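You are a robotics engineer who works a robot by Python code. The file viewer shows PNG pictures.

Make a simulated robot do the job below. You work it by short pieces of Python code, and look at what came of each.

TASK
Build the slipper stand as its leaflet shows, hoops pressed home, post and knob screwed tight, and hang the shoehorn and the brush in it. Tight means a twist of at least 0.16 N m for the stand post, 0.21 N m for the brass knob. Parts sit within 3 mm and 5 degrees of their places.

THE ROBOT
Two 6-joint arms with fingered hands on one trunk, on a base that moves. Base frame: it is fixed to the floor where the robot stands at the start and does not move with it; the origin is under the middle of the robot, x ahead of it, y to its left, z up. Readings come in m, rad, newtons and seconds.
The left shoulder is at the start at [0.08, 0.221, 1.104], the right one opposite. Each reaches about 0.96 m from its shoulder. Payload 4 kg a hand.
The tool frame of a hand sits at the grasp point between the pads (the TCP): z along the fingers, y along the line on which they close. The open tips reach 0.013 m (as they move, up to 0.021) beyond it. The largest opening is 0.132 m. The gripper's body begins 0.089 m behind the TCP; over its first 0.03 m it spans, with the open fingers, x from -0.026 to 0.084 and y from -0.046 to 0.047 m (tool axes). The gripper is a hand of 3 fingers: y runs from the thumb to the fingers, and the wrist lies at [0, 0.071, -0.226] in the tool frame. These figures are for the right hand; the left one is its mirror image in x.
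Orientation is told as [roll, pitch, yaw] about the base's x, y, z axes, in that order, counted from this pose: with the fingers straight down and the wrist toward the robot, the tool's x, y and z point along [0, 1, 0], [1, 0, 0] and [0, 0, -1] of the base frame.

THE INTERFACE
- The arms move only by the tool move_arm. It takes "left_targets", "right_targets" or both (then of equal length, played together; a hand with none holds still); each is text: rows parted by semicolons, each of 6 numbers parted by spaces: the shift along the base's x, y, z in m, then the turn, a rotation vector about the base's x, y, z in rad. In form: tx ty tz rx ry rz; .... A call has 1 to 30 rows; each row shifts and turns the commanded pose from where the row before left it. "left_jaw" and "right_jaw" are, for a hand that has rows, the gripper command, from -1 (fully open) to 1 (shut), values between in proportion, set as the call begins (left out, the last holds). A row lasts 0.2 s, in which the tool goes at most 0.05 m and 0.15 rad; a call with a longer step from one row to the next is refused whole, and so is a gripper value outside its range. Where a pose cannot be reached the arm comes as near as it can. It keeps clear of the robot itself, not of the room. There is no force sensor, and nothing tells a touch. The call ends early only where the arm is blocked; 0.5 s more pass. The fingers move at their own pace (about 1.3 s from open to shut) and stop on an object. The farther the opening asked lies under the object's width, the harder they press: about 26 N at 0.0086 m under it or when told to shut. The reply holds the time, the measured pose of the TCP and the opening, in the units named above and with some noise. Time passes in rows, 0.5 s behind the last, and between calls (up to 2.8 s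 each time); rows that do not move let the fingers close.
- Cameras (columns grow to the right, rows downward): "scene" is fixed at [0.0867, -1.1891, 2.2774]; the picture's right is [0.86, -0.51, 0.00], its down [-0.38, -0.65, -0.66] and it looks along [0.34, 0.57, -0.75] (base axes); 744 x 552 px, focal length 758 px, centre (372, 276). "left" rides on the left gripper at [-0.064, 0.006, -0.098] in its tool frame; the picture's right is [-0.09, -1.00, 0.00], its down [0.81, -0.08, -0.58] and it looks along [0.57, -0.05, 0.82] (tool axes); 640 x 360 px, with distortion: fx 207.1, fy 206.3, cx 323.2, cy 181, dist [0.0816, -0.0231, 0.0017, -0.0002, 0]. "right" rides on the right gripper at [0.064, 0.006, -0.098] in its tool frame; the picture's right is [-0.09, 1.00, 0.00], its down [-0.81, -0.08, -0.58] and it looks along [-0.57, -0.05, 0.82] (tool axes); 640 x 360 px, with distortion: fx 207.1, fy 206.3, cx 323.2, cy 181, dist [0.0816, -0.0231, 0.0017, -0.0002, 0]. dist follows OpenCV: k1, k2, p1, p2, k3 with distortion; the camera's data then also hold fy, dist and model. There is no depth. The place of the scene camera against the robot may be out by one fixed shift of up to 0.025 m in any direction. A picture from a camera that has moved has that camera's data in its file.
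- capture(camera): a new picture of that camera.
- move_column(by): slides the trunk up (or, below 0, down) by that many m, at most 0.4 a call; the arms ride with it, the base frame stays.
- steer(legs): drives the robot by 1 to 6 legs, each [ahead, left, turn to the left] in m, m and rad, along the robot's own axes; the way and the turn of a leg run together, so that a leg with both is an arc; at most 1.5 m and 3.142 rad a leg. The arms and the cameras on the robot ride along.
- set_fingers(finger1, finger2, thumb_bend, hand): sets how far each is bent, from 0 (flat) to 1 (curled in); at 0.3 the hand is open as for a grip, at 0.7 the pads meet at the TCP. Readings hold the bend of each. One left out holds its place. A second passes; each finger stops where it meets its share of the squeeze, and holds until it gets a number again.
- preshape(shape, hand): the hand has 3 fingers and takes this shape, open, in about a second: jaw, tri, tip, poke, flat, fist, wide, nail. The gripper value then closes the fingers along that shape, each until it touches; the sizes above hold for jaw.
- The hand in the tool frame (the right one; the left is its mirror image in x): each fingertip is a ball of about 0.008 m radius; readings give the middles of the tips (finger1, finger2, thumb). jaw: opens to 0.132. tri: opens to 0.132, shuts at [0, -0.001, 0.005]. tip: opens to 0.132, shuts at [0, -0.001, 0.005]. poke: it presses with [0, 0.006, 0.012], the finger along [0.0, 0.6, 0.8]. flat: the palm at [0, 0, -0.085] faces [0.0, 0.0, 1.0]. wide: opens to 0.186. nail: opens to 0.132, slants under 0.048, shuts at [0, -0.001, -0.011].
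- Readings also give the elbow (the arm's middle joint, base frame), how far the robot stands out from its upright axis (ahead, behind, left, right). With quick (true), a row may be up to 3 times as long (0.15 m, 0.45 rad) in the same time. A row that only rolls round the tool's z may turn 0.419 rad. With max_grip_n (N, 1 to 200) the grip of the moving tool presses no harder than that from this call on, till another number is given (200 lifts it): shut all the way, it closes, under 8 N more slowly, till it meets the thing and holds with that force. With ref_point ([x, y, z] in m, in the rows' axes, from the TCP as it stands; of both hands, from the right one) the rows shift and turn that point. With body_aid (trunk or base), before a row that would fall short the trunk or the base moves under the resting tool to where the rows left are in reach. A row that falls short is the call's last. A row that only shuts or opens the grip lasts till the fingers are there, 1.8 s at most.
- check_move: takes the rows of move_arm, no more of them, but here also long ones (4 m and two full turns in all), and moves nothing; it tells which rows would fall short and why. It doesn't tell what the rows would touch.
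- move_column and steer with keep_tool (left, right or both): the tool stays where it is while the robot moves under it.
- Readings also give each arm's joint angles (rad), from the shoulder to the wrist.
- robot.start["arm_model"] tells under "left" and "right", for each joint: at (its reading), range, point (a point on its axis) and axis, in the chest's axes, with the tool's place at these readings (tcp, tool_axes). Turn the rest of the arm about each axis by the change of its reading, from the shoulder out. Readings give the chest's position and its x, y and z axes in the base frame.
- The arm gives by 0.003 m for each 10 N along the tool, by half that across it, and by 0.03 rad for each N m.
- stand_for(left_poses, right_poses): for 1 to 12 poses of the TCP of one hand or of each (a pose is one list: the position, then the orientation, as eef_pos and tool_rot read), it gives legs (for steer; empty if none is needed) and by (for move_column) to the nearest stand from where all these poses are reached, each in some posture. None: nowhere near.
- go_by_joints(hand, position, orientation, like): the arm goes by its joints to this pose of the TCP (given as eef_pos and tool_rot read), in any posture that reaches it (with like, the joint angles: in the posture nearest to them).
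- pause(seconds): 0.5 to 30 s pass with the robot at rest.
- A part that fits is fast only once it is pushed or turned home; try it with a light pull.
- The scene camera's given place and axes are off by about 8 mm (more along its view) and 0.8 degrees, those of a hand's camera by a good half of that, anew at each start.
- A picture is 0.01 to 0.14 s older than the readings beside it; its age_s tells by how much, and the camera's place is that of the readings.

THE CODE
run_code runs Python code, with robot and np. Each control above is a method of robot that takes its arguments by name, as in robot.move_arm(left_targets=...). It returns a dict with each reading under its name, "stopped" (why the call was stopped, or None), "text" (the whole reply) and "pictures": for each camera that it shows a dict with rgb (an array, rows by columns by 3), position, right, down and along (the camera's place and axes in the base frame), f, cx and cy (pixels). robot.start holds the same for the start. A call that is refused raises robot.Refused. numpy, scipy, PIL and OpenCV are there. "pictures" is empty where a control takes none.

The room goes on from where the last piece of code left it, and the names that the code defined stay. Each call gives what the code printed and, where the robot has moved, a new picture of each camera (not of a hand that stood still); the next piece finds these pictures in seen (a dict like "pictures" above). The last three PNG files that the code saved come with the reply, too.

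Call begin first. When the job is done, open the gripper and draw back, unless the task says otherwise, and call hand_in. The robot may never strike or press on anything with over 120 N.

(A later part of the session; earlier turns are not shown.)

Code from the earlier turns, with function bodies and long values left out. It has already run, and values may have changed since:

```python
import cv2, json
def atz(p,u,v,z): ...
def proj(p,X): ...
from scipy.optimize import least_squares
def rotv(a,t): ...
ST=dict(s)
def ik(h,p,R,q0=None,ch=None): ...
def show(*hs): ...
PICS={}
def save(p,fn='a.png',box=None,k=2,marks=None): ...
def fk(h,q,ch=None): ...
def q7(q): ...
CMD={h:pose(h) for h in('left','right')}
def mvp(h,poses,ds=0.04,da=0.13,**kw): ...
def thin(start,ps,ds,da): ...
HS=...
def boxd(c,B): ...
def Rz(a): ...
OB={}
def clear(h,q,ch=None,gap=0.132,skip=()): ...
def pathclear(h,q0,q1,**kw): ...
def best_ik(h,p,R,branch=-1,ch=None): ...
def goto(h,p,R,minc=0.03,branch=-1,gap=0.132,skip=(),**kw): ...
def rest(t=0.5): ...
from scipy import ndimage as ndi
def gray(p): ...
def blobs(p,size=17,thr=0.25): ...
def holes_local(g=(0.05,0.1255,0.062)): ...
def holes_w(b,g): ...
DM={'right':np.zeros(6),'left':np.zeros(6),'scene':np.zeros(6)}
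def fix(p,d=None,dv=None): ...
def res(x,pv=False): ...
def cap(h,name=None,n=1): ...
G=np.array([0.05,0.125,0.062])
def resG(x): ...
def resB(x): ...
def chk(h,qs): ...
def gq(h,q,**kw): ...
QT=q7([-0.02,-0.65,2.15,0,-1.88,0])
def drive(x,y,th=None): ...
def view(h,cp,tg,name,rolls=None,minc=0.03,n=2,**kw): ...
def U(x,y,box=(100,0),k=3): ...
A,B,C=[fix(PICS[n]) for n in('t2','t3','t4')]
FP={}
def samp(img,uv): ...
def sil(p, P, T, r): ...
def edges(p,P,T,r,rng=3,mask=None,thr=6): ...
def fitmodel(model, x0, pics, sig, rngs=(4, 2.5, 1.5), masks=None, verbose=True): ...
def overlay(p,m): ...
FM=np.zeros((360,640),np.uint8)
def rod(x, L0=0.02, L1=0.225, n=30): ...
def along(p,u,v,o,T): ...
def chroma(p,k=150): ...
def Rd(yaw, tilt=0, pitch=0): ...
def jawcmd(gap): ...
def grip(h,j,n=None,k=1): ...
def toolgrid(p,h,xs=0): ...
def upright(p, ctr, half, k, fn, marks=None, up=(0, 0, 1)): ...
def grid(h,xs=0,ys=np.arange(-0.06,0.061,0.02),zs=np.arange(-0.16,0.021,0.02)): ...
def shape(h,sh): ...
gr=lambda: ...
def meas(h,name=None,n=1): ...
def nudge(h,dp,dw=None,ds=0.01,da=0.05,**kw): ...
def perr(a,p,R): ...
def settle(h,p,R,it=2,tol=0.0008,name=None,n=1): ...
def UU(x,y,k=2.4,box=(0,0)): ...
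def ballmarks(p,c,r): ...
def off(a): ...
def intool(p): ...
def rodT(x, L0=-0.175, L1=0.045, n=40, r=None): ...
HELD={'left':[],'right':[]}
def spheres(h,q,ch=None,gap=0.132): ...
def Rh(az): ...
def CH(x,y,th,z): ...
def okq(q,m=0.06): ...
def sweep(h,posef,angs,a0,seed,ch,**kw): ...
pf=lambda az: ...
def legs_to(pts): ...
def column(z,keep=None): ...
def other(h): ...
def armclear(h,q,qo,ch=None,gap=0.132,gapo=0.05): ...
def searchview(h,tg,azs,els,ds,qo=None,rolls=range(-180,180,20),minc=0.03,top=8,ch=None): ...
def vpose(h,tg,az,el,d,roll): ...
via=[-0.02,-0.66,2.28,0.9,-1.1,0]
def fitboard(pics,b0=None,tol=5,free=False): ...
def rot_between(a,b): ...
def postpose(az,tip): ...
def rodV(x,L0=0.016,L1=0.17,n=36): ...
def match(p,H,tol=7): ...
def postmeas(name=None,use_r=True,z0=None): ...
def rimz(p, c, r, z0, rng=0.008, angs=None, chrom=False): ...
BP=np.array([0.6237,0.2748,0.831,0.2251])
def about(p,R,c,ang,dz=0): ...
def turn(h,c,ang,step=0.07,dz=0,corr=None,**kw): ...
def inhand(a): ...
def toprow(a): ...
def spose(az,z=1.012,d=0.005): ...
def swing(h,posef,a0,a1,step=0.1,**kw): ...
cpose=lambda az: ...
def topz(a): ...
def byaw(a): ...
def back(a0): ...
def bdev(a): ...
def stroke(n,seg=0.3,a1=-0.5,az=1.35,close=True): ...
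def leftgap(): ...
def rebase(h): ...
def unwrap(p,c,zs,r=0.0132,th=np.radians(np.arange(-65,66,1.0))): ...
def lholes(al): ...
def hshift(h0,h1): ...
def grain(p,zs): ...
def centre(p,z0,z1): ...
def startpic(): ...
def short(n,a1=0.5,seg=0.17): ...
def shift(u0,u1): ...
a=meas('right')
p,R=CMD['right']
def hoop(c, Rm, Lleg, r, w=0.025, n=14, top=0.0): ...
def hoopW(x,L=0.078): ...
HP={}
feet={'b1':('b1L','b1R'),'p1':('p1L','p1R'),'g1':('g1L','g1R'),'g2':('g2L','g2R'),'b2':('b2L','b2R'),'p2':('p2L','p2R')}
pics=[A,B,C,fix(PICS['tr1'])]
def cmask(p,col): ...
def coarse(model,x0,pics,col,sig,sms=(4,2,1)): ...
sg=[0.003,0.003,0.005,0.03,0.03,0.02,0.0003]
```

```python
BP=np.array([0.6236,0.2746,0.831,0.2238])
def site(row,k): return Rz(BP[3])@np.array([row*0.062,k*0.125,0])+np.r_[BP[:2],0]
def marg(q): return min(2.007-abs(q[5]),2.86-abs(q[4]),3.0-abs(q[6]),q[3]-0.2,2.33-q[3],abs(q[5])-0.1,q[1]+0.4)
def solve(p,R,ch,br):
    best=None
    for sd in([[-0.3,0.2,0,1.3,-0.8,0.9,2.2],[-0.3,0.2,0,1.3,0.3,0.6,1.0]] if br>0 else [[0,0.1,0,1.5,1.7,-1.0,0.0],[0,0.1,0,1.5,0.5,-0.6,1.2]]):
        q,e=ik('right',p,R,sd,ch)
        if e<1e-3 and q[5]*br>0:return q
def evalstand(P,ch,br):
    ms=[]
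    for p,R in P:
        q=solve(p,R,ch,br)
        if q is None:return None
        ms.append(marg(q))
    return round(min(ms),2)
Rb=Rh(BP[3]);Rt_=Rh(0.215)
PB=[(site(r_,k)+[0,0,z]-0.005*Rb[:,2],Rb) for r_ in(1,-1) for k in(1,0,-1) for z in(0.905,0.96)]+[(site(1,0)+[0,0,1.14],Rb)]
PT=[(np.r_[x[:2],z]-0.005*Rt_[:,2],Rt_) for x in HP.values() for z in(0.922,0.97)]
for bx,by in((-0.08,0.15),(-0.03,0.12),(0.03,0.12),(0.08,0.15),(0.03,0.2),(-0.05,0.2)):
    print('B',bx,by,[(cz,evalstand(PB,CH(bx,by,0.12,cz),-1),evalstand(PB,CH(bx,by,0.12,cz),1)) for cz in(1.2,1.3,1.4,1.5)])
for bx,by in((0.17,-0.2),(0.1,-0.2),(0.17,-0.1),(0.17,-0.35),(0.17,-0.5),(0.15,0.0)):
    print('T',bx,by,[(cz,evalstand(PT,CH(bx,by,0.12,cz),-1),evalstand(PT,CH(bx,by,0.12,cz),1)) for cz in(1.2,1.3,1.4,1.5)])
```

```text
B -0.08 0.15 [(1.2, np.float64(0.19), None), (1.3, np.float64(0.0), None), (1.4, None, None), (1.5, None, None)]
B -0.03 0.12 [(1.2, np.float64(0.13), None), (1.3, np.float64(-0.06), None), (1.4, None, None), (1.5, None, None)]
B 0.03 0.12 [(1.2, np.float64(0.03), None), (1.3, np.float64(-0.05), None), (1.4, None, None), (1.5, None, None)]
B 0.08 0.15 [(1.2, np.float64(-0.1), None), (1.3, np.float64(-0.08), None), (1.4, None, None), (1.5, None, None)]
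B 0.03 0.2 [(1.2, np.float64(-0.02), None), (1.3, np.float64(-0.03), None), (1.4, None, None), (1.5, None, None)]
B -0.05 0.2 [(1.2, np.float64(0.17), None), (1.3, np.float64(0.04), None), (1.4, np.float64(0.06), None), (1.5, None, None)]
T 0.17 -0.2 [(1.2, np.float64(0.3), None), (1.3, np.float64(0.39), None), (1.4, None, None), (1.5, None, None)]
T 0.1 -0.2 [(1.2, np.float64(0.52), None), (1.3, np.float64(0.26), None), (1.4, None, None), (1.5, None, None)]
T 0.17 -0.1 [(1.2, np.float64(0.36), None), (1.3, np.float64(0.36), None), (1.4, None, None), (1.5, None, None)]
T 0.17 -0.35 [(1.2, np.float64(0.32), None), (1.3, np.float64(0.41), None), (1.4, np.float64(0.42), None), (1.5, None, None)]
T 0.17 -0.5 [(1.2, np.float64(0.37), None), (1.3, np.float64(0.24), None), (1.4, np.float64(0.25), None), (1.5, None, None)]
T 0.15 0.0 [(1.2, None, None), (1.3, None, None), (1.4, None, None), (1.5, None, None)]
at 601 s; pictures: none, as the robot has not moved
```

```python
HS[10]=((0,0.071,-0.226),0.065);HS[9]=((0,0.025,-0.17),0.042);HS[7]=((0,0,-0.122),0.046)
def _sph(h,q,ch=None,gap=0.132):
    p,R,P=fk(h,q,ch);out=[]
    for i,(c,r) in enumerate(HS):
        c=np.array(c,float)
        if i<3:c[1]=np.sign(c[1])*(gap/2+0.009)
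        elif i<5:c[1]=np.sign(c[1])*(0.038+0.03*gap/0.132)
        if h=='left':c[0]*=-1
        out.append((p+R@c,r,'h%d'%i))
    for t in(0,0.25,0.5,0.75): out.append((P[3]+(P[5]-P[3])*t,0.08 if t==0 else 0.055,'fa%.2f'%t))
    return out
def evalstand(P,ch,br=-1,skip=()):
    ms=[];cs=[]
    for p,R in P:
        q=solve(p,R,ch,br)
        if q is None:return None
        ms.append(marg(q));cs.append(clear('right',q,ch,0.06,skip))
    return round(float(min(ms)),2),min(cs)
for bx,by in((-0.08,0.15),(-0.05,0.2),(-0.08,0.2),(-0.12,0.18)):
    print('B',bx,by,[(cz,evalstand(PB,CH(bx,by,0.12,cz),skip=('post',))) for cz in(1.2,1.24,1.28)])
for bx,by in((0.12,-0.25),(0.15,-0.3)):
    print('T',bx,by,[(cz,evalstand(PT,CH(bx,by,0.12,cz),skip=('hoops',))) for cz in(1.24,1.28,1.32)])
for p,R in PB[::2]:print(solve(p,R,CH(-0.08,0.18,0.12,1.24),-1))
for p,R in PT[::2]:print(solve(p,R,CH(0.15,-0.3,0.12,1.30),-1))
```

```text
B -0.08 0.15 [(1.2, (0.19, (0.028, 'h7', 'board'))), (1.24, (0.12, (0.028, 'h7', 'board'))), (1.28, (0.03, (0.028, 'h7', 'board')))]
B -0.05 0.2 [(1.2, (0.17, (0.028, 'h7', 'board'))), (1.24, (0.16, (0.028, 'h7', 'board'))), (1.28, (0.07, (0.028, 'h7', 'board')))]
B -0.08 0.2 [(1.2, (0.26, (0.028, 'h7', 'board'))), (1.24, (0.18, (0.028, 'h7', 'board'))), (1.28, (0.11, (0.028, 'h7', 'board')))]
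B -0.12 0.18 [(1.2, (0.25, (0.028, 'h7', 'board'))), (1.24, (0.18, (0.028, 'h7', 'board'))), (1.28, (0.13, (0.028, 'h7', 'board')))]
T 0.12 -0.25 [(1.24, (0.52, (0.007, 'h10', 'tray'))), (1.28, (0.51, (0.007, 'h10', 'tray'))), (1.32, (0.51, (0.007, 'h10', 'tray')))]
T 0.15 -0.3 [(1.24, (0.43, (0.006, 'fa0.75', 'tray'))), (1.28, (0.44, (0.007, 'h10', 'tray'))), (1.32, (0.44, (0.007, 'h10', 'tray')))]
[-0.5282  0.4158  0.      1.2412  1.2688 -0.2871  0.3146]
[-0.2946  0.3031  0.      1.4088  1.3206 -0.5254  0.2874]
[-0.0383  0.2807  0.      1.4405  1.4136 -0.7757  0.218 ]
[-0.65    0.1069  0.      1.6702  0.6388 -0.2567  0.9486]
[-0.358  -0.0231  0.      1.8207  1.1267 -0.4957  0.4961]
[-0.0158 -0.0509  0.      1.8504  1.3463 -0.8123  0.3201]
[-0.2925  0.5244  0.      1.7932  0.6873 -0.8766  1.0874]
[ 0.0074  0.0389  0.      1.6259  1.478  -0.8051  0.1329]
[ 0.281   0.116   0.      1.5338  1.5264 -1.076   0.0915]
[ 0.5055  0.2636  0.      1.3397  1.5602 -1.2989  0.0352]
[-0.0064  0.1818  0.      1.4499  1.5082 -0.7888  0.0882]
[ 0.2411  0.2495  0.      1.3591  1.5466 -1.0348  0.0458]
[ 0.452   0.4004  0.      1.1396  1.5797 -1.2454 -0.0312]
at 601 s; pictures: none, as the robot has not moved
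```

```python
def relpose(x_,y_,z_,az=0.1):
    bx,by,bt=ST['robot x, y, heading'];return np.array([bx,by,0])+Rz(bt)@np.array([x_,y_,z_]),Rh(bt+az)
def carry(z=1.08,**kw):
    p,R=relpose(0.58,-0.2,z);return goto('right',p,R,**kw)
SB=(-0.08,0.16);STY=(0.12,-0.25)
carry(1.1,gap=0.075);column(1.24);show()
legs_to([STY]);show('right')
def hoopgrasp(x,back=0.0,z=None):
    R=Rh(x[3]);c=np.r_[x[:2],x[2]-0.0155 if z is None else z]
    return c-(0.0045+back)*R[:,2],R
x_=HP['b1'].copy();x_[3]=0.215
grip('right',jawcmd(0.076))
p,R=hoopgrasp(x_,0.05);goto('right',p+[0,0,0.03],R,gap=0.076,skip=('hoops',),minc=0.02)
a=meas('right','h1a',2);show('right')
xx=coarse(hoopW,x_,[fix(a)],'b',sg,(2,1));xx=fitmodel(hoopW,xx,[fix(a),A,C],sg,rngs=(2,1.5),masks=[None,FM,FM]);print(xx)
save(a,k=2.3,marks=overlay(fix(a),hoopW(xx)))
```

```text
left p [0.2355, 0.3629, 0.6211] rpy [0.002, -0.319, 0.093] gap 0.132 q [-0.017, -0.648, 0.0, 2.159, -0.002, -1.888, -0.003] elb [-0.1068, 0.3298, 0.9127]
right p [0.634, -0.0115, 1.037] rpy [1.565, 0.0, -1.365] gap 0.0748 q [0.241, -0.11, 0.0, 2.335, 1.222, -1.157, 0.733] elb [0.1376, -0.0889, 0.8598]
t 605.5 base [0.0354, 0.1203, 0.113] chest [0.0355, 0.1206, 1.2376]
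base [0.117, -0.2447, 0.114] [0.602, 0.29, 0.294, 0.356]
right p [0.7208, -0.3754, 1.0379] rpy [1.565, 0.0, -1.358] gap 0.0748 q [0.239, -0.11, 0.0, 2.335, 1.22, -1.155, 0.731] elb [0.2209, -0.4563, 0.8619]
t 608.9 base [0.117, -0.2447, 0.114] chest [0.121, -0.247, 1.2378]
right p [0.8053, -0.3548, 0.9528] rpy [1.571, -0.004, -1.357] gap 0.0748 q [0.159, 0.012, 0.0, 1.934, 1.314, -1.004, 0.445] elb [0.2671, -0.4595, 0.8633]
t 610.9 base [0.1169, -0.2447, 0.114] chest [0.1208, -0.246, 1.2372]
n 205 med 0.2708350011013256
[ 0.8571 -0.3477  0.939   0.2051 -0.0201  0.0056  0.0029]
at 611 s; pictures: scene, right, left, a.png
```

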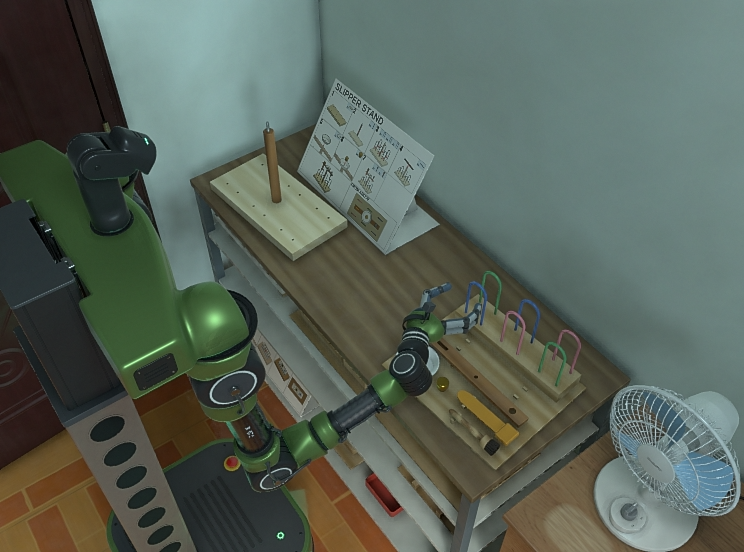

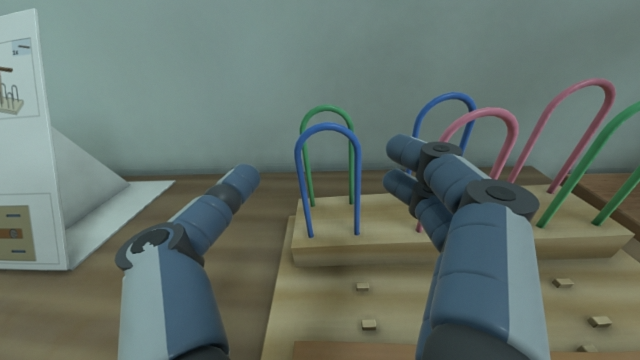

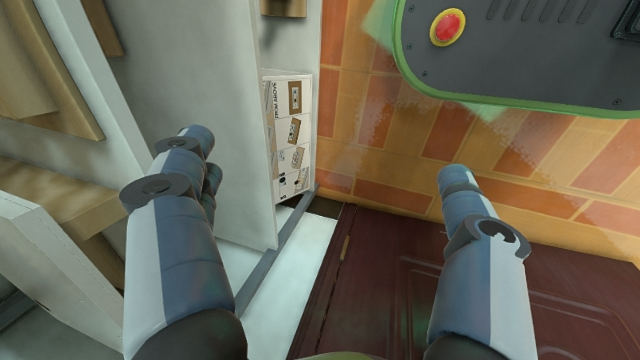

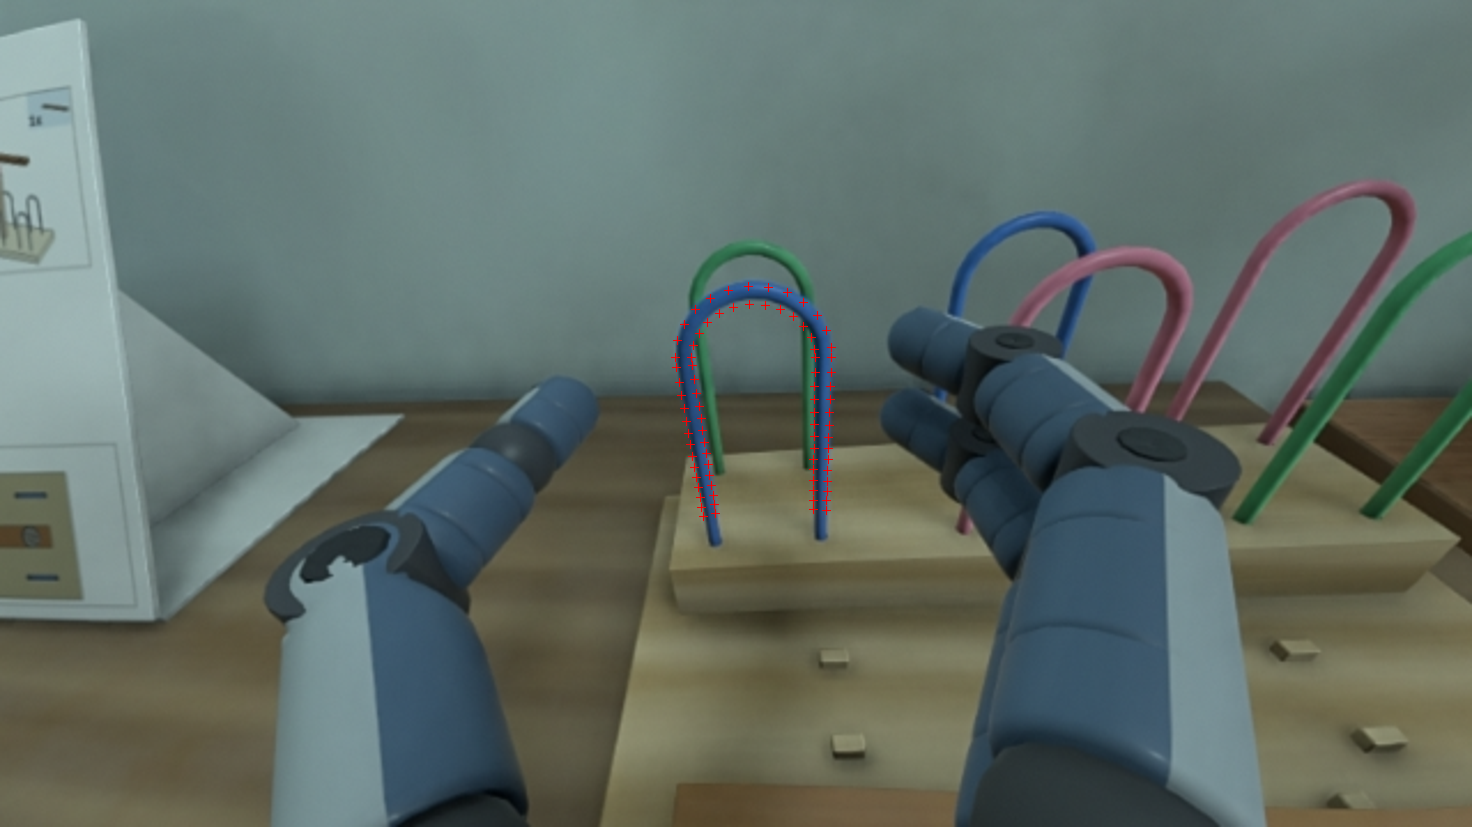

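```python
p,R=hoopgrasp(xx*[1,1,1,0,0,0,0]+[0,0,0,0.215,0,0,0]);mvp('right',[(p-0.05*R[:,2],R),(p,R)],0.015)
b=settle('right',p,R,it=1,name='h1b',n=2)
def hoopW2(x,L=0.085): return hoop(x[:3],Rz(x[3])@rotv([0,1,0],x[4])@rotv([1,0,0],x[5]),L,x[6],x[7])
def FMg(gap):
    # finger mask for a given opening, from the tool-frame finger model
    m=np.zeros((360,640),np.uint8);p=intool(PICS['h1b']);g=gap/2
    chains=[[(sx,g+0.008,0.005,0.0105),(sx,g+0.024,-0.008,0.0115),(sx,0.04+0.55*g,-0.043,0.014),(sx,0.035,-0.085,0.014)] for sx in(0.012,-0.012)]+[[(0,-g-0.008,0.004,0.011),(0,-g-0.018,-0.015,0.012),(0,-0.04-0.6*g,-0.043,0.015),(0,-0.033,-0.085,0.015)]]
    for ch in chains:
        ch=np.array(ch)
        for i in range(3):
            for t in np.linspace(0,1,8):
                c=ch[i]*(1-t)+ch[i+1]*t
                if (c[:3]-p['position'])@p['along']<0.03:continue
                cv2.fillConvexPoly(m,cv2.convexHull(np.clip(ballmarks(p,c[:3],c[3]),-2000,2000).astype(np.int32)),1)
    return m
m76=FMg(0.076);pics=[fix(a),fix(b)]
sg2=sg+[0.0003]
x2=coarse(hoopW2,[*xx[:7],0.025],pics,'b',sg2,(2,1));x2=fitmodel(hoopW2,x2,[chroma(q) for q in pics],sg2,rngs=(2,1.5),masks=[m76,m76]);print(x2)
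print('in tool',b['tR'].T@(x2[:3]-b['tp']))
im=b['rgb'].copy();im[m76>0]//=2
save(im,box=(160,60,480,330),k=4.2,marks=overlay(fix(b),hoopW2(x2)))
```

```text
n 172 med 0.17723980330338995
[ 0.8591 -0.3475  0.9394  0.2209  0.0172 -0.0026  0.0026  0.0251]
in tool [ 0.0165 -0.0006  0.0062]
at 614 s; pictures: scene, right, a.png
```

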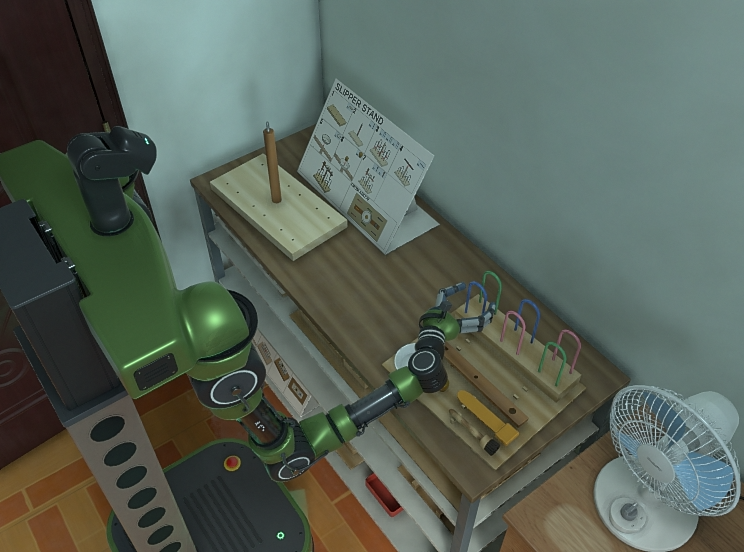

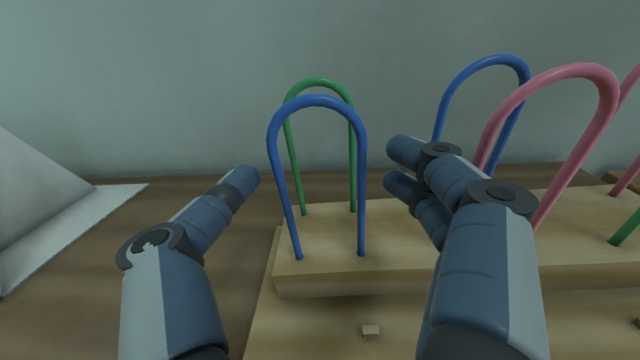

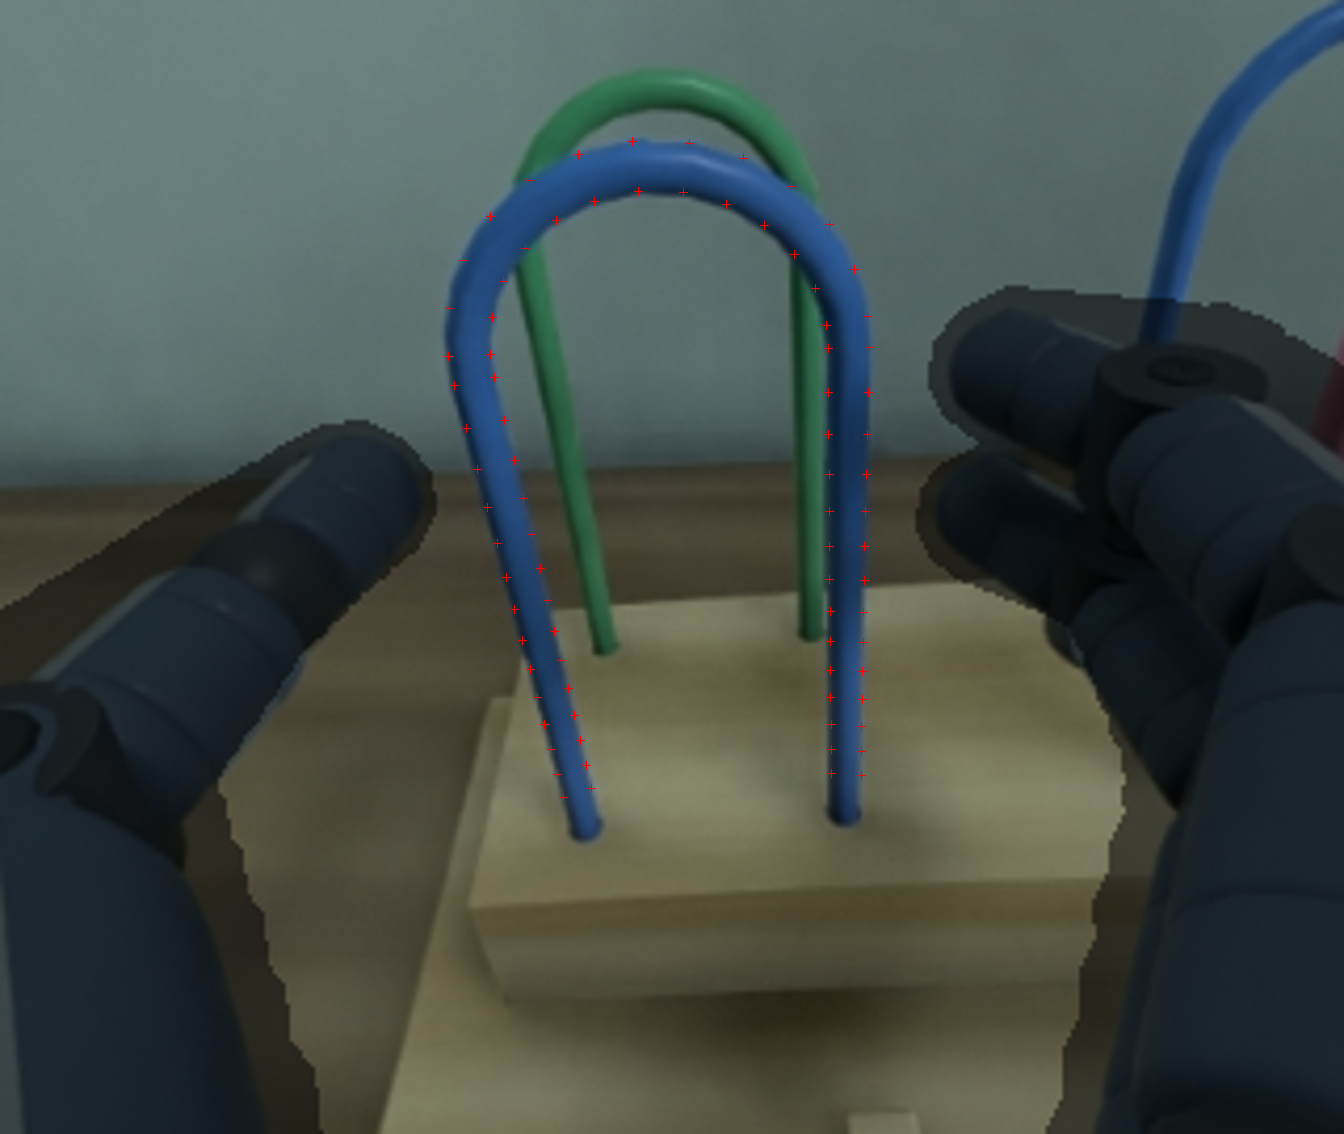

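```python
nudge('right',0.001*R[:,2]);grip('right',1,18);c=meas('right','h1c',2);print(off(c),ST['right_finger_gap'],ST['right_fingertips'])
RH0=np.array([[0,0,1.],[0,-1,0],[1,0,0]])  # hoop axes (normal, across, up) in the tool frame
def hoopT(x,L=0.085): return hoop(x[:3],RH0@Rz(x[3])@rotv([0,1,0],x[4])@rotv([1,0,0],x[5]),L,x[6])
m56=FMg(0.052)
def hoop_inhand(a,col,x0=None,L=0.085):
    b=intool(a);x0=[0.0165,0,0.005,0,0,0,0.0027] if x0 is None else x0;sg=[0.004,0.003,0.003,0.04,0.05,0.03,0.0003]
    mod=lambda x:hoopT(x,L)
    x=fitmodel(mod,x0,[chroma(b)],sg,rngs=(3,2,1.5),masks=[m56],verbose=False);return x
xi=hoop_inhand(c,'b');print(xi)
nudge('right',[0,0,0.006],ds=0.002);d=meas('right',None,2);print(off(d),hoop_inhand(d,'b',xi))
nudge('right',[0,0,0.034],ds=0.004);d=meas('right','h1d',2);xi=hoop_inhand(d,'b',xi);print(off(d),xi,ST['right_finger_gap'])
save(d,box=(160,60,480,330),k=4.2,marks=overlay(intool(d),hoopT(xi)))
```

```text
(array([-1.4,  2. , -0.1]), array([ 1.1, -2.9,  4. ])) 0.0503 [[0.0117, 0.034, 0.0049], [-0.0122, 0.0341, 0.0043], [0.0001, -0.0328, 0.0034]]
[ 0.0175  0.0012  0.0045 -0.0176  0.0028 -0.0015  0.0026]
(array([-0.6,  1.7, -2.2]), array([ 4.3, -0.7,  5.4])) [ 0.0171  0.0012  0.0046 -0.0136  0.0019  0.0075  0.0026]
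(array([-1. ,  0.7,  0. ]), array([ 0.4, -0.9,  1.2])) [ 0.0174  0.0006  0.0058 -0.0595  0.0346 -0.0086  0.0027] 0.05
at 621 s; pictures: scene, right, a.png
```

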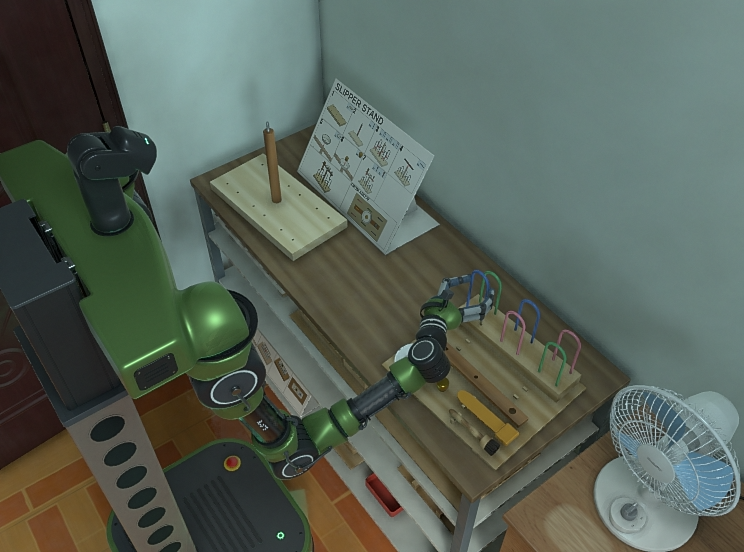

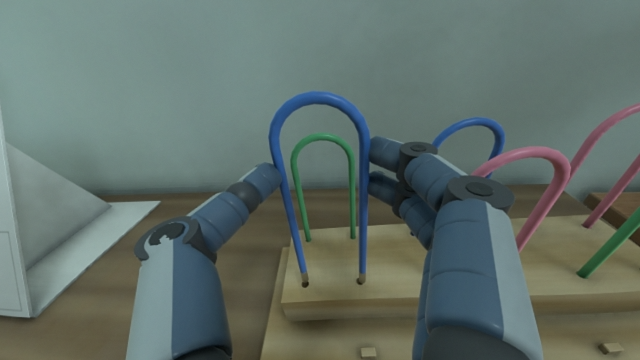

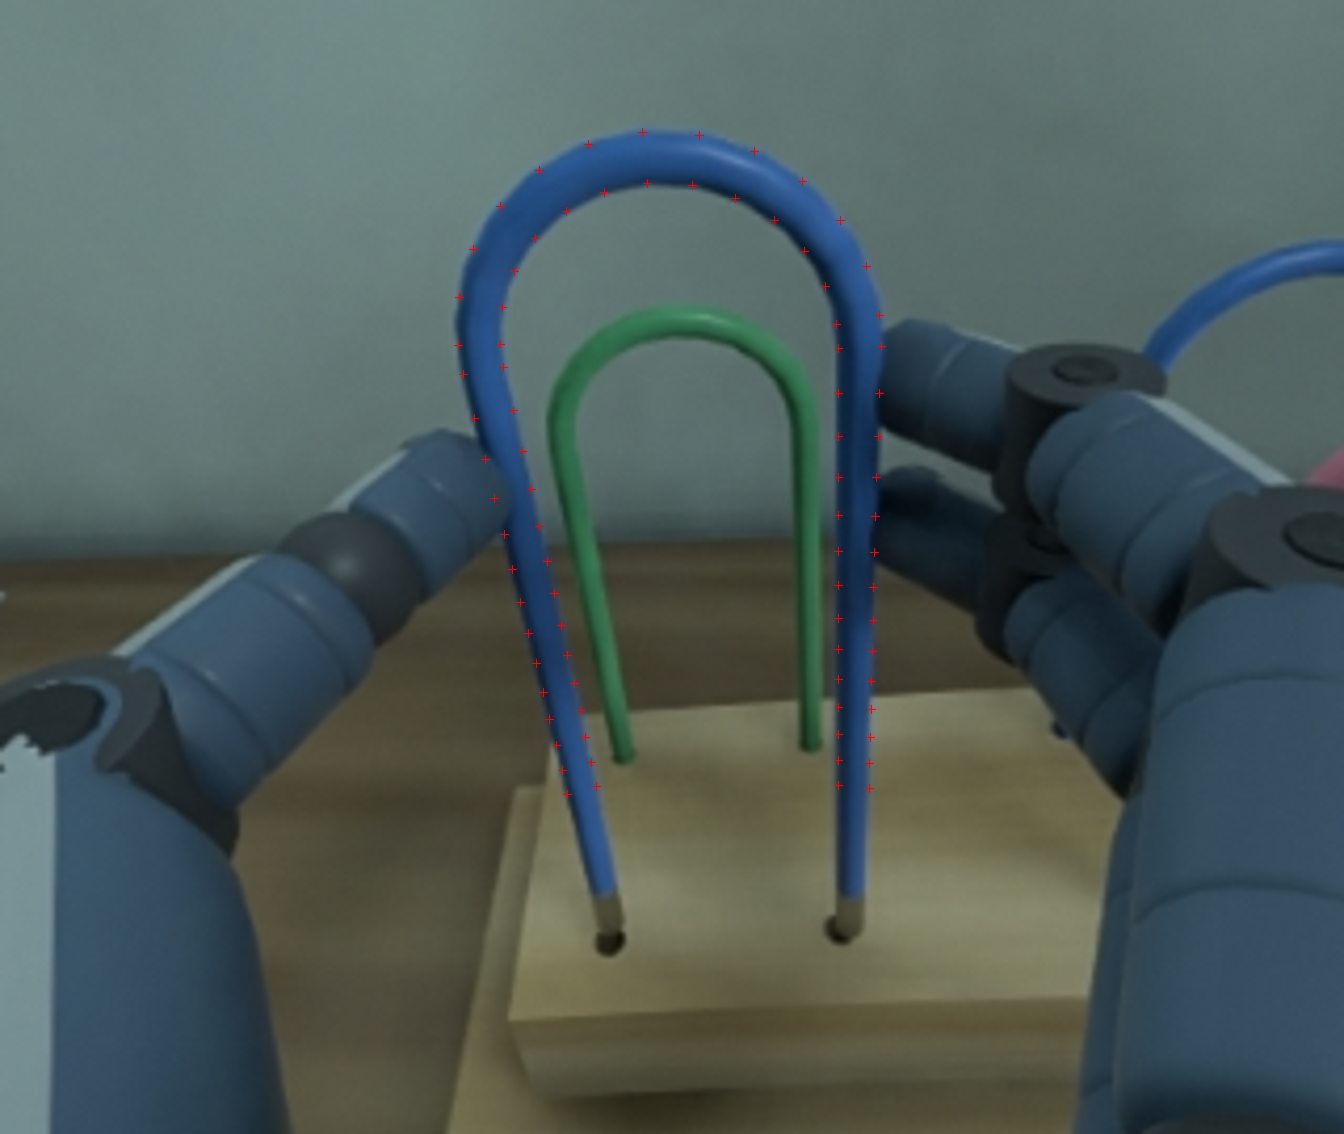

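```python
nudge('right',[0,0,0.03],ds=0.01);p,R=CMD['right'];mvp('right',[(p-0.07*R[:,2]+[0,0,0.04],R)],0.025)
HELD['right']=[((-0.115,sy*0.025,0.005),0.005) for sy in(1,-1)]
carry(1.08,gap=0.056,ds=0.035);d=meas('right','h1e',2);print(hoop_inhand(d,'b',xi))
legs_to([(0.0,-0.05),SB]);show()
qr=solve(site(1,-1)+[0,0,0.95],Rb,None,-1);print(qr)
for o in searchview('left',site(1,-1)+[0,0,0.85],[-1.2,-0.9,-0.6],[0.45,0.7],[0.24,0.3],qr,minc=0.025):print(o)
```

```text
[ 0.0174  0.0005  0.0057 -0.0561  0.0149 -0.0085  0.0027]
STOPPED stopped in leg 2: the robot was blocked (the scanner: something stands in the base's way); the commanded pose is now the measured one
base [-0.0721, 0.1473, 0.109] [0.596, 0.29, 0.294, 0.357]
left p [0.1287, 0.3902, 0.6213] rpy [0.002, -0.319, 0.094] gap 0.132 q [-0.017, -0.648, 0.0, 2.157, -0.002, -1.888, -0.003] elb [-0.2117, 0.3547, 0.9177]
right p [0.5233, 0.0143, 1.08] rpy [1.573, -0.002, -1.358] gap 0.0502 q [0.248, -0.044, 0.0, 2.414, 1.176, -1.213, 0.869] elb [0.0538, -0.0647, 0.8633]
t 633.3 base [-0.0721, 0.1473, 0.109] chest [-0.0711, 0.1479, 1.2375]
[-0.1122  0.305   0.      1.5461  1.2489 -0.7405  0.4239]
(-0.9, 0.7, 0.3, -40, [0.02, 0.32, 1.63, 1.58, -1.26, 0.81], 0.03, 0.026)
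at 633 s; pictures: scene, right, left
```

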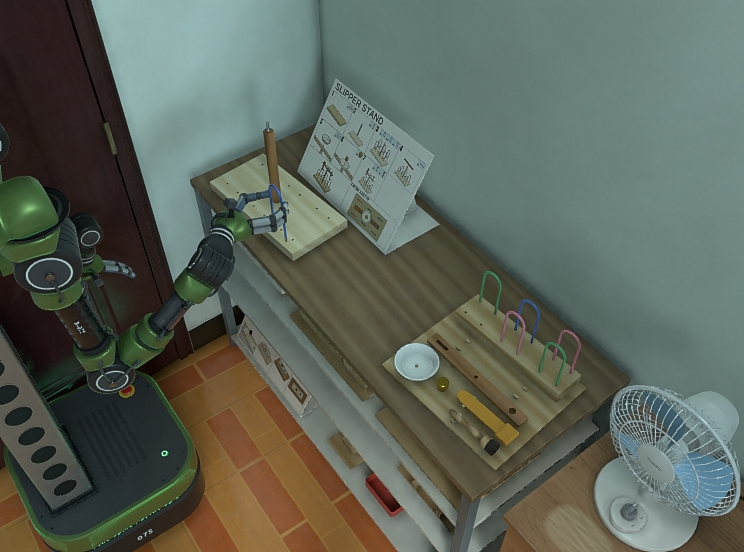

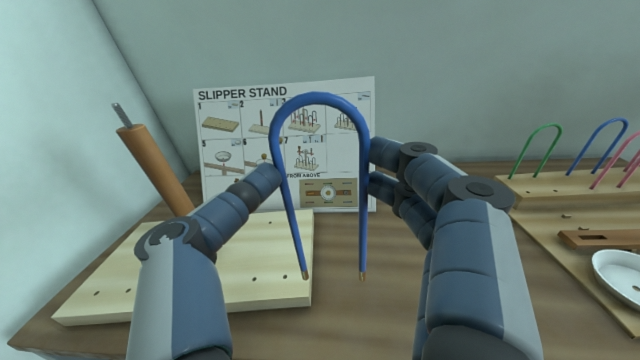

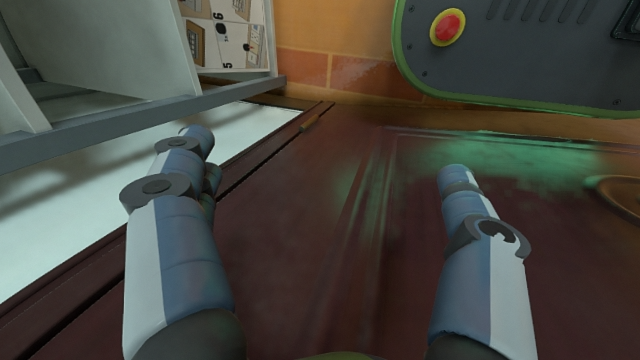

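```python
al=fix(cap('left','lw'));print([atz(al,*u,0) for u in[(335,101),(430,108),(540,113),(290,82),(390,87)]])
sc=cap('scene','sc3',3)
# calibrate the scene camera from known points
pts=[(FP['b1L'],(465.8,312.3)),(FP['p1L'],(501.2,340.6)),(FP['p1R'],(517.3,353.8)),(FP['g1L'],(538.9,371.2)),(FP['g1R'],(556,385)),(FP['p2R'],(570.3,372.8)),(FP['barhole'],(476.7,375.6)),(FP['dishhole'],(416.1,365.4))]
s2=PICS['sc2'];H=holes_w(np.array([0.6232,0.2752,0.831,0.2246]),G)
for j,u in((7,(262,164.2)),(9,(288.47,185.49)),(10,(299.42,194.44)),(0,(276.47,199.76)),(3,(253.15,205.58)),(4,(263.91,214.72)),(5,(280.77,229.39))):pts.append((H[j],u))
f=least_squares(lambda d:np.r_[((proj(fix(s2,d),[p for p,_ in pts])-np.array([u for _,u in pts]))/0.4).ravel(),d/np.r_[[0.02]*3,[0.015]*3]],np.zeros(6),x_scale=0.01);DM['scene']=f.x;print(f.x,np.abs(f.fun).max())
S=fix(s2);print([atz(S,*u,0) for u in[(191,353),(226,337),(100,408),(0,468)]])
```

```text
[array([0.2729, 0.5221, 0.    ]), array([-0.0179,  0.4692,  0.    ]), array([-0.2683,  0.4185,  0.    ]), array([0.4428, 0.5038, 0.    ]), array([0.1144, 0.4403, 0.    ])]
[ 0.0088  0.0215 -0.0144  0.0048 -0.0097 -0.0184] 1.5066649205748206
[array([0.316 , 0.5329, 0.    ]), array([0.4559, 0.5388, 0.    ]), array([-0.0416,  0.4647,  0.    ]), array([-0.3904,  0.3998,  0.    ])]
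at 633 s; pictures: none, as the robot has not moved
```

```python
OB['wallL']=(np.array([1.0,1.05,1.0]),np.eye(3),np.array([0.7,0.5,1.5]))
OB['door']=(np.array([-0.02,0.46,1.0])+0.5*np.array([-np.sin(0.18),np.cos(0.18),0]),Rz(0.18),np.array([0.8,0.5,1.5]))
SB=(-0.05,0.10)
legs_to([SB]);drive(*ST['robot x, y, heading'][:2],0.17);show()
print(evalstand(PB,None,skip=('post',)),clear('left',ST['left_joint angles']))
for p,R in PB[::2]:print(solve(p,R,None,-1))
qr=solve(site(1,-1)+[0,0,0.95],Rb,None,-1)
for o in searchview('left',site(1,-1)+[0,0,0.85],[-1.2,-1.0,-0.8,-0.6],[0.45,0.7],[0.26,0.32],qr,minc=0.02):print(o)
```

```text
base [-0.0525, 0.0992, 0.118] [0.596, 0.29, 0.293, 0.358]
base [-0.0475, 0.0992, 0.169] [0.596, 0.29, 0.294, 0.358]
left p [0.1375, 0.3537, 0.6215] rpy [0.002, -0.32, 0.148] gap 0.132 q [-0.017, -0.648, 0.0, 2.157, -0.002, -1.888, -0.003] elb [-0.202, 0.3033, 0.9145]
right p [0.551, 0.0, 1.0807] rpy [1.571, 0.0, -1.305] gap 0.0502 q [0.248, -0.044, 0.0, 2.414, 1.176, -1.213, 0.869] elb [0.0854, -0.106, 0.8621]
t 636.7 base [-0.0475, 0.0992, 0.169] chest [-0.0503, 0.1012, 1.2368]
(0.04, (-0.021, 'held', 'table')) (0.042, 'fa0.00', 'door')
[-0.6318  0.4773  0.      1.1551  1.1048 -0.1382  0.47  ]
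[-0.4173  0.306   0.      1.4151  1.1655 -0.3689  0.4311]
[-0.1624  0.2251  0.      1.528   1.3064 -0.6171  0.3201]
[-0.7819  0.1891  0.      1.576  -0.1377 -0.1969  1.7062]
[-0.5328  0.0002  0.      1.8054  0.769  -0.3226  0.8283]
[-0.2007 -0.1018  0.      1.9132  1.2019 -0.5997  0.4376]
[-0.4137  0.5313  0.      1.794   0.478  -0.8148  1.2293]
(-1.2, 0.45, 0.32, -180, [-0.01, 0.64, 1.55, 0.29, -1.36, -2.77], 0.029, 0.092)
(-1.2, 0.45, 0.32, -140, [0.03, 0.4, 1.75, 0.69, -0.93, 2.84], 0.041, 0.107)
(-1.2, 0.45, 0.32, -120, [0.07, 0.33, 1.73, 1.12, -0.82, 2.26], 0.034, 0.094)
(-1.0, 0.45, 0.32, -180, [-0.07, 0.52, 1.77, 0.09, -1.42, -2.54], 0.044, 0.08)
(-1.0, 0.45, 0.32, -160, [-0.08, 0.4, 1.89, 0.14, -1.15, -2.79], 0.044, 0.095)
(-1.0, 0.45, 0.32, 160, [-0.04, 0.65, 1.6, 0.1, -1.63, -2.34], 0.031, 0.068)
(-0.8, 0.45, 0.32, -180, [-0.17, 0.44, 1.92, -0.14, -1.49, -2.33], 0.042, 0.063)
(-0.8, 0.45, 0.32, -160, [-0.2, 0.32, 2.01, -0.18, -1.21, -2.53], 0.034, 0.079)
(-0.8, 0.45, 0.32, -60, [0.03, 0.05, 1.77, 1.89, -0.93, 0.74], 0.025, 0.051)
(-0.8, 0.45, 0.32, -40, [0.1, 0.14, 1.62, 1.9, -1.28, 0.48], 0.025, 0.051)
(-0.8, 0.45, 0.32, 140, [-0.05, 0.63, 1.63, 0.08, -1.89, -1.92], 0.036, 0.052)
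(-0.8, 0.45, 0.32, 160, [-0.11, 0.54, 1.79, -0.05, -1.72, -2.13], 0.044, 0.053)
(-0.8, 0.7, 0.32, -60, [-0.03, 0.16, 1.93, 1.36, -0.93, 1.26], 0.031, 0.04)
(-0.8, 0.7, 0.32, -40, [0.05, 0.23, 1.8, 1.54, -1.24, 0.9], 0.04, 0.036)
(-0.6, 0.45, 0.32, -180, [-0.29, 0.39, 2.0, -0.38, -1.58, -2.12], 0.03, 0.041)
(-0.6, 0.45, 0.32, -60, [-0.15, -0.08, 1.91, 1.91, -0.58, 0.59], 0.035, 0.038)
(-0.6, 0.45, 0.32, -40, [-0.04, -0.03, 1.81, 1.87, -0.95, 0.4], 0.041, 0.029)
(-0.6, 0.45, 0.32, -20, [0.05, 0.06, 1.71, 1.77, -1.28, 0.23], 0.038, 0.03)
(-0.6, 0.45, 0.32, 160, [-0.21, 0.47, 1.91, -0.23, -1.8, -1.93], 0.036, 0.03)
(-0.6, 0.7, 0.32, -80, [-0.31, 0.08, 2.1, 0.36, -0.53, 2.27], 0.038, 0.036)
at 637 s; pictures: scene, right, left
```

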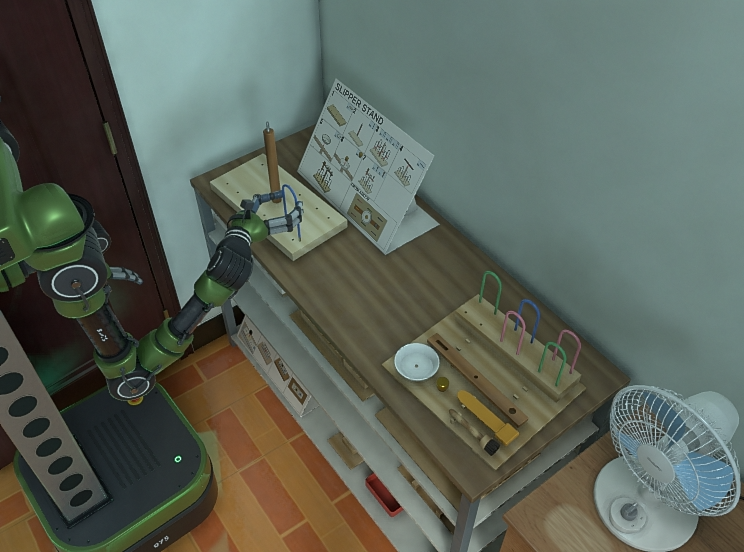

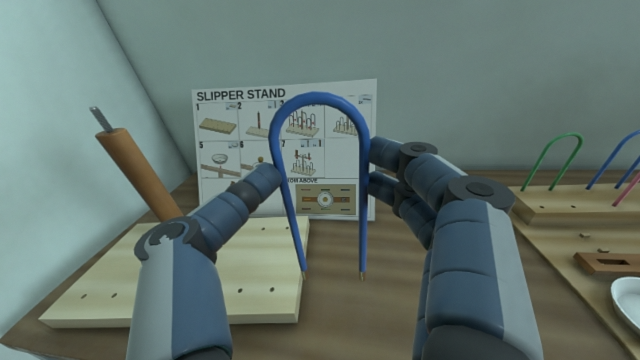

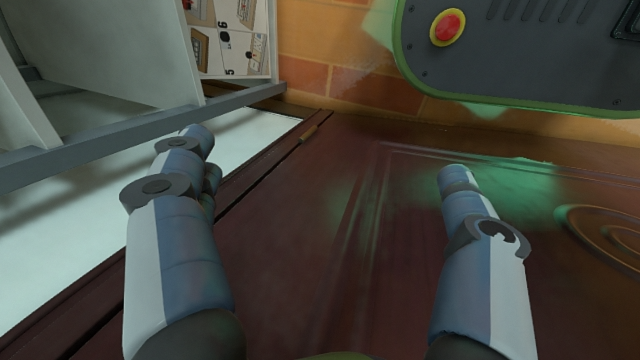

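```python
p,R=vpose('left',site(1,-1)+[0,0,0.85],-0.6,0.45,0.32,-40);QV1,e=ik('left',p,R,q7([-0.04,-0.03,1.81,1.87,-0.95,0.4]))
via=[-0.02,-0.62,2.28,0.9,-1.0,0];via2=[-0.02,-0.35,2.2,1.5,-1.0,0.3]
print(pathclear('left',ST['left_joint angles'],via),pathclear('left',via,via2),pathclear('left',via2,QV1),chk('left',[via,via2,QV1]))
gq('left',via,minc=0.02);gq('left',via2,minc=0.02);gq('left',QV1,minc=0.02)
LLEG=0.13
def hoopframe(xi): return np.array(xi[:3]),RH0@Rz(xi[3])@rotv([0,1,0],xi[4])@rotv([1,0,0],xi[5])
def hooppose(xi,st,hgt):
    c,Rm=hoopframe(xi);R=Rz(BP[3])@Rm.T;return st+[0,0,BP[2]+hgt+LLEG]-R@c,R
d=meas('right',None,2);xi=hoop_inhand(d,'b',xi,0.105);print(xi)
ST1=site(1,-1);p,R=hooppose(xi,ST1,0.06);goto('right',p,R,gap=0.056,minc=0.02,ds=0.03)
p,R=hooppose(xi,ST1,0.025);mvp('right',[(p,R)],0.015)
ar=meas('right','hb0',2);al=cap('left','hb0l',2)
save(al,'a.png',box=(200,60,460,260),k=5);save(ar,'b.png',box=(220,160,440,340),k=5)
```

```text
(0.042, 'fa0.00', 'door') (0.042, 'fa0.00', 'door') (0.041, 'h1', 'post') ('every row is in reach', 11)
[ 0.0173  0.0004  0.0046 -0.0719 -0.0289 -0.0068  0.0025]
at 647 s; pictures: scene, right, left, a.png, b.png
```

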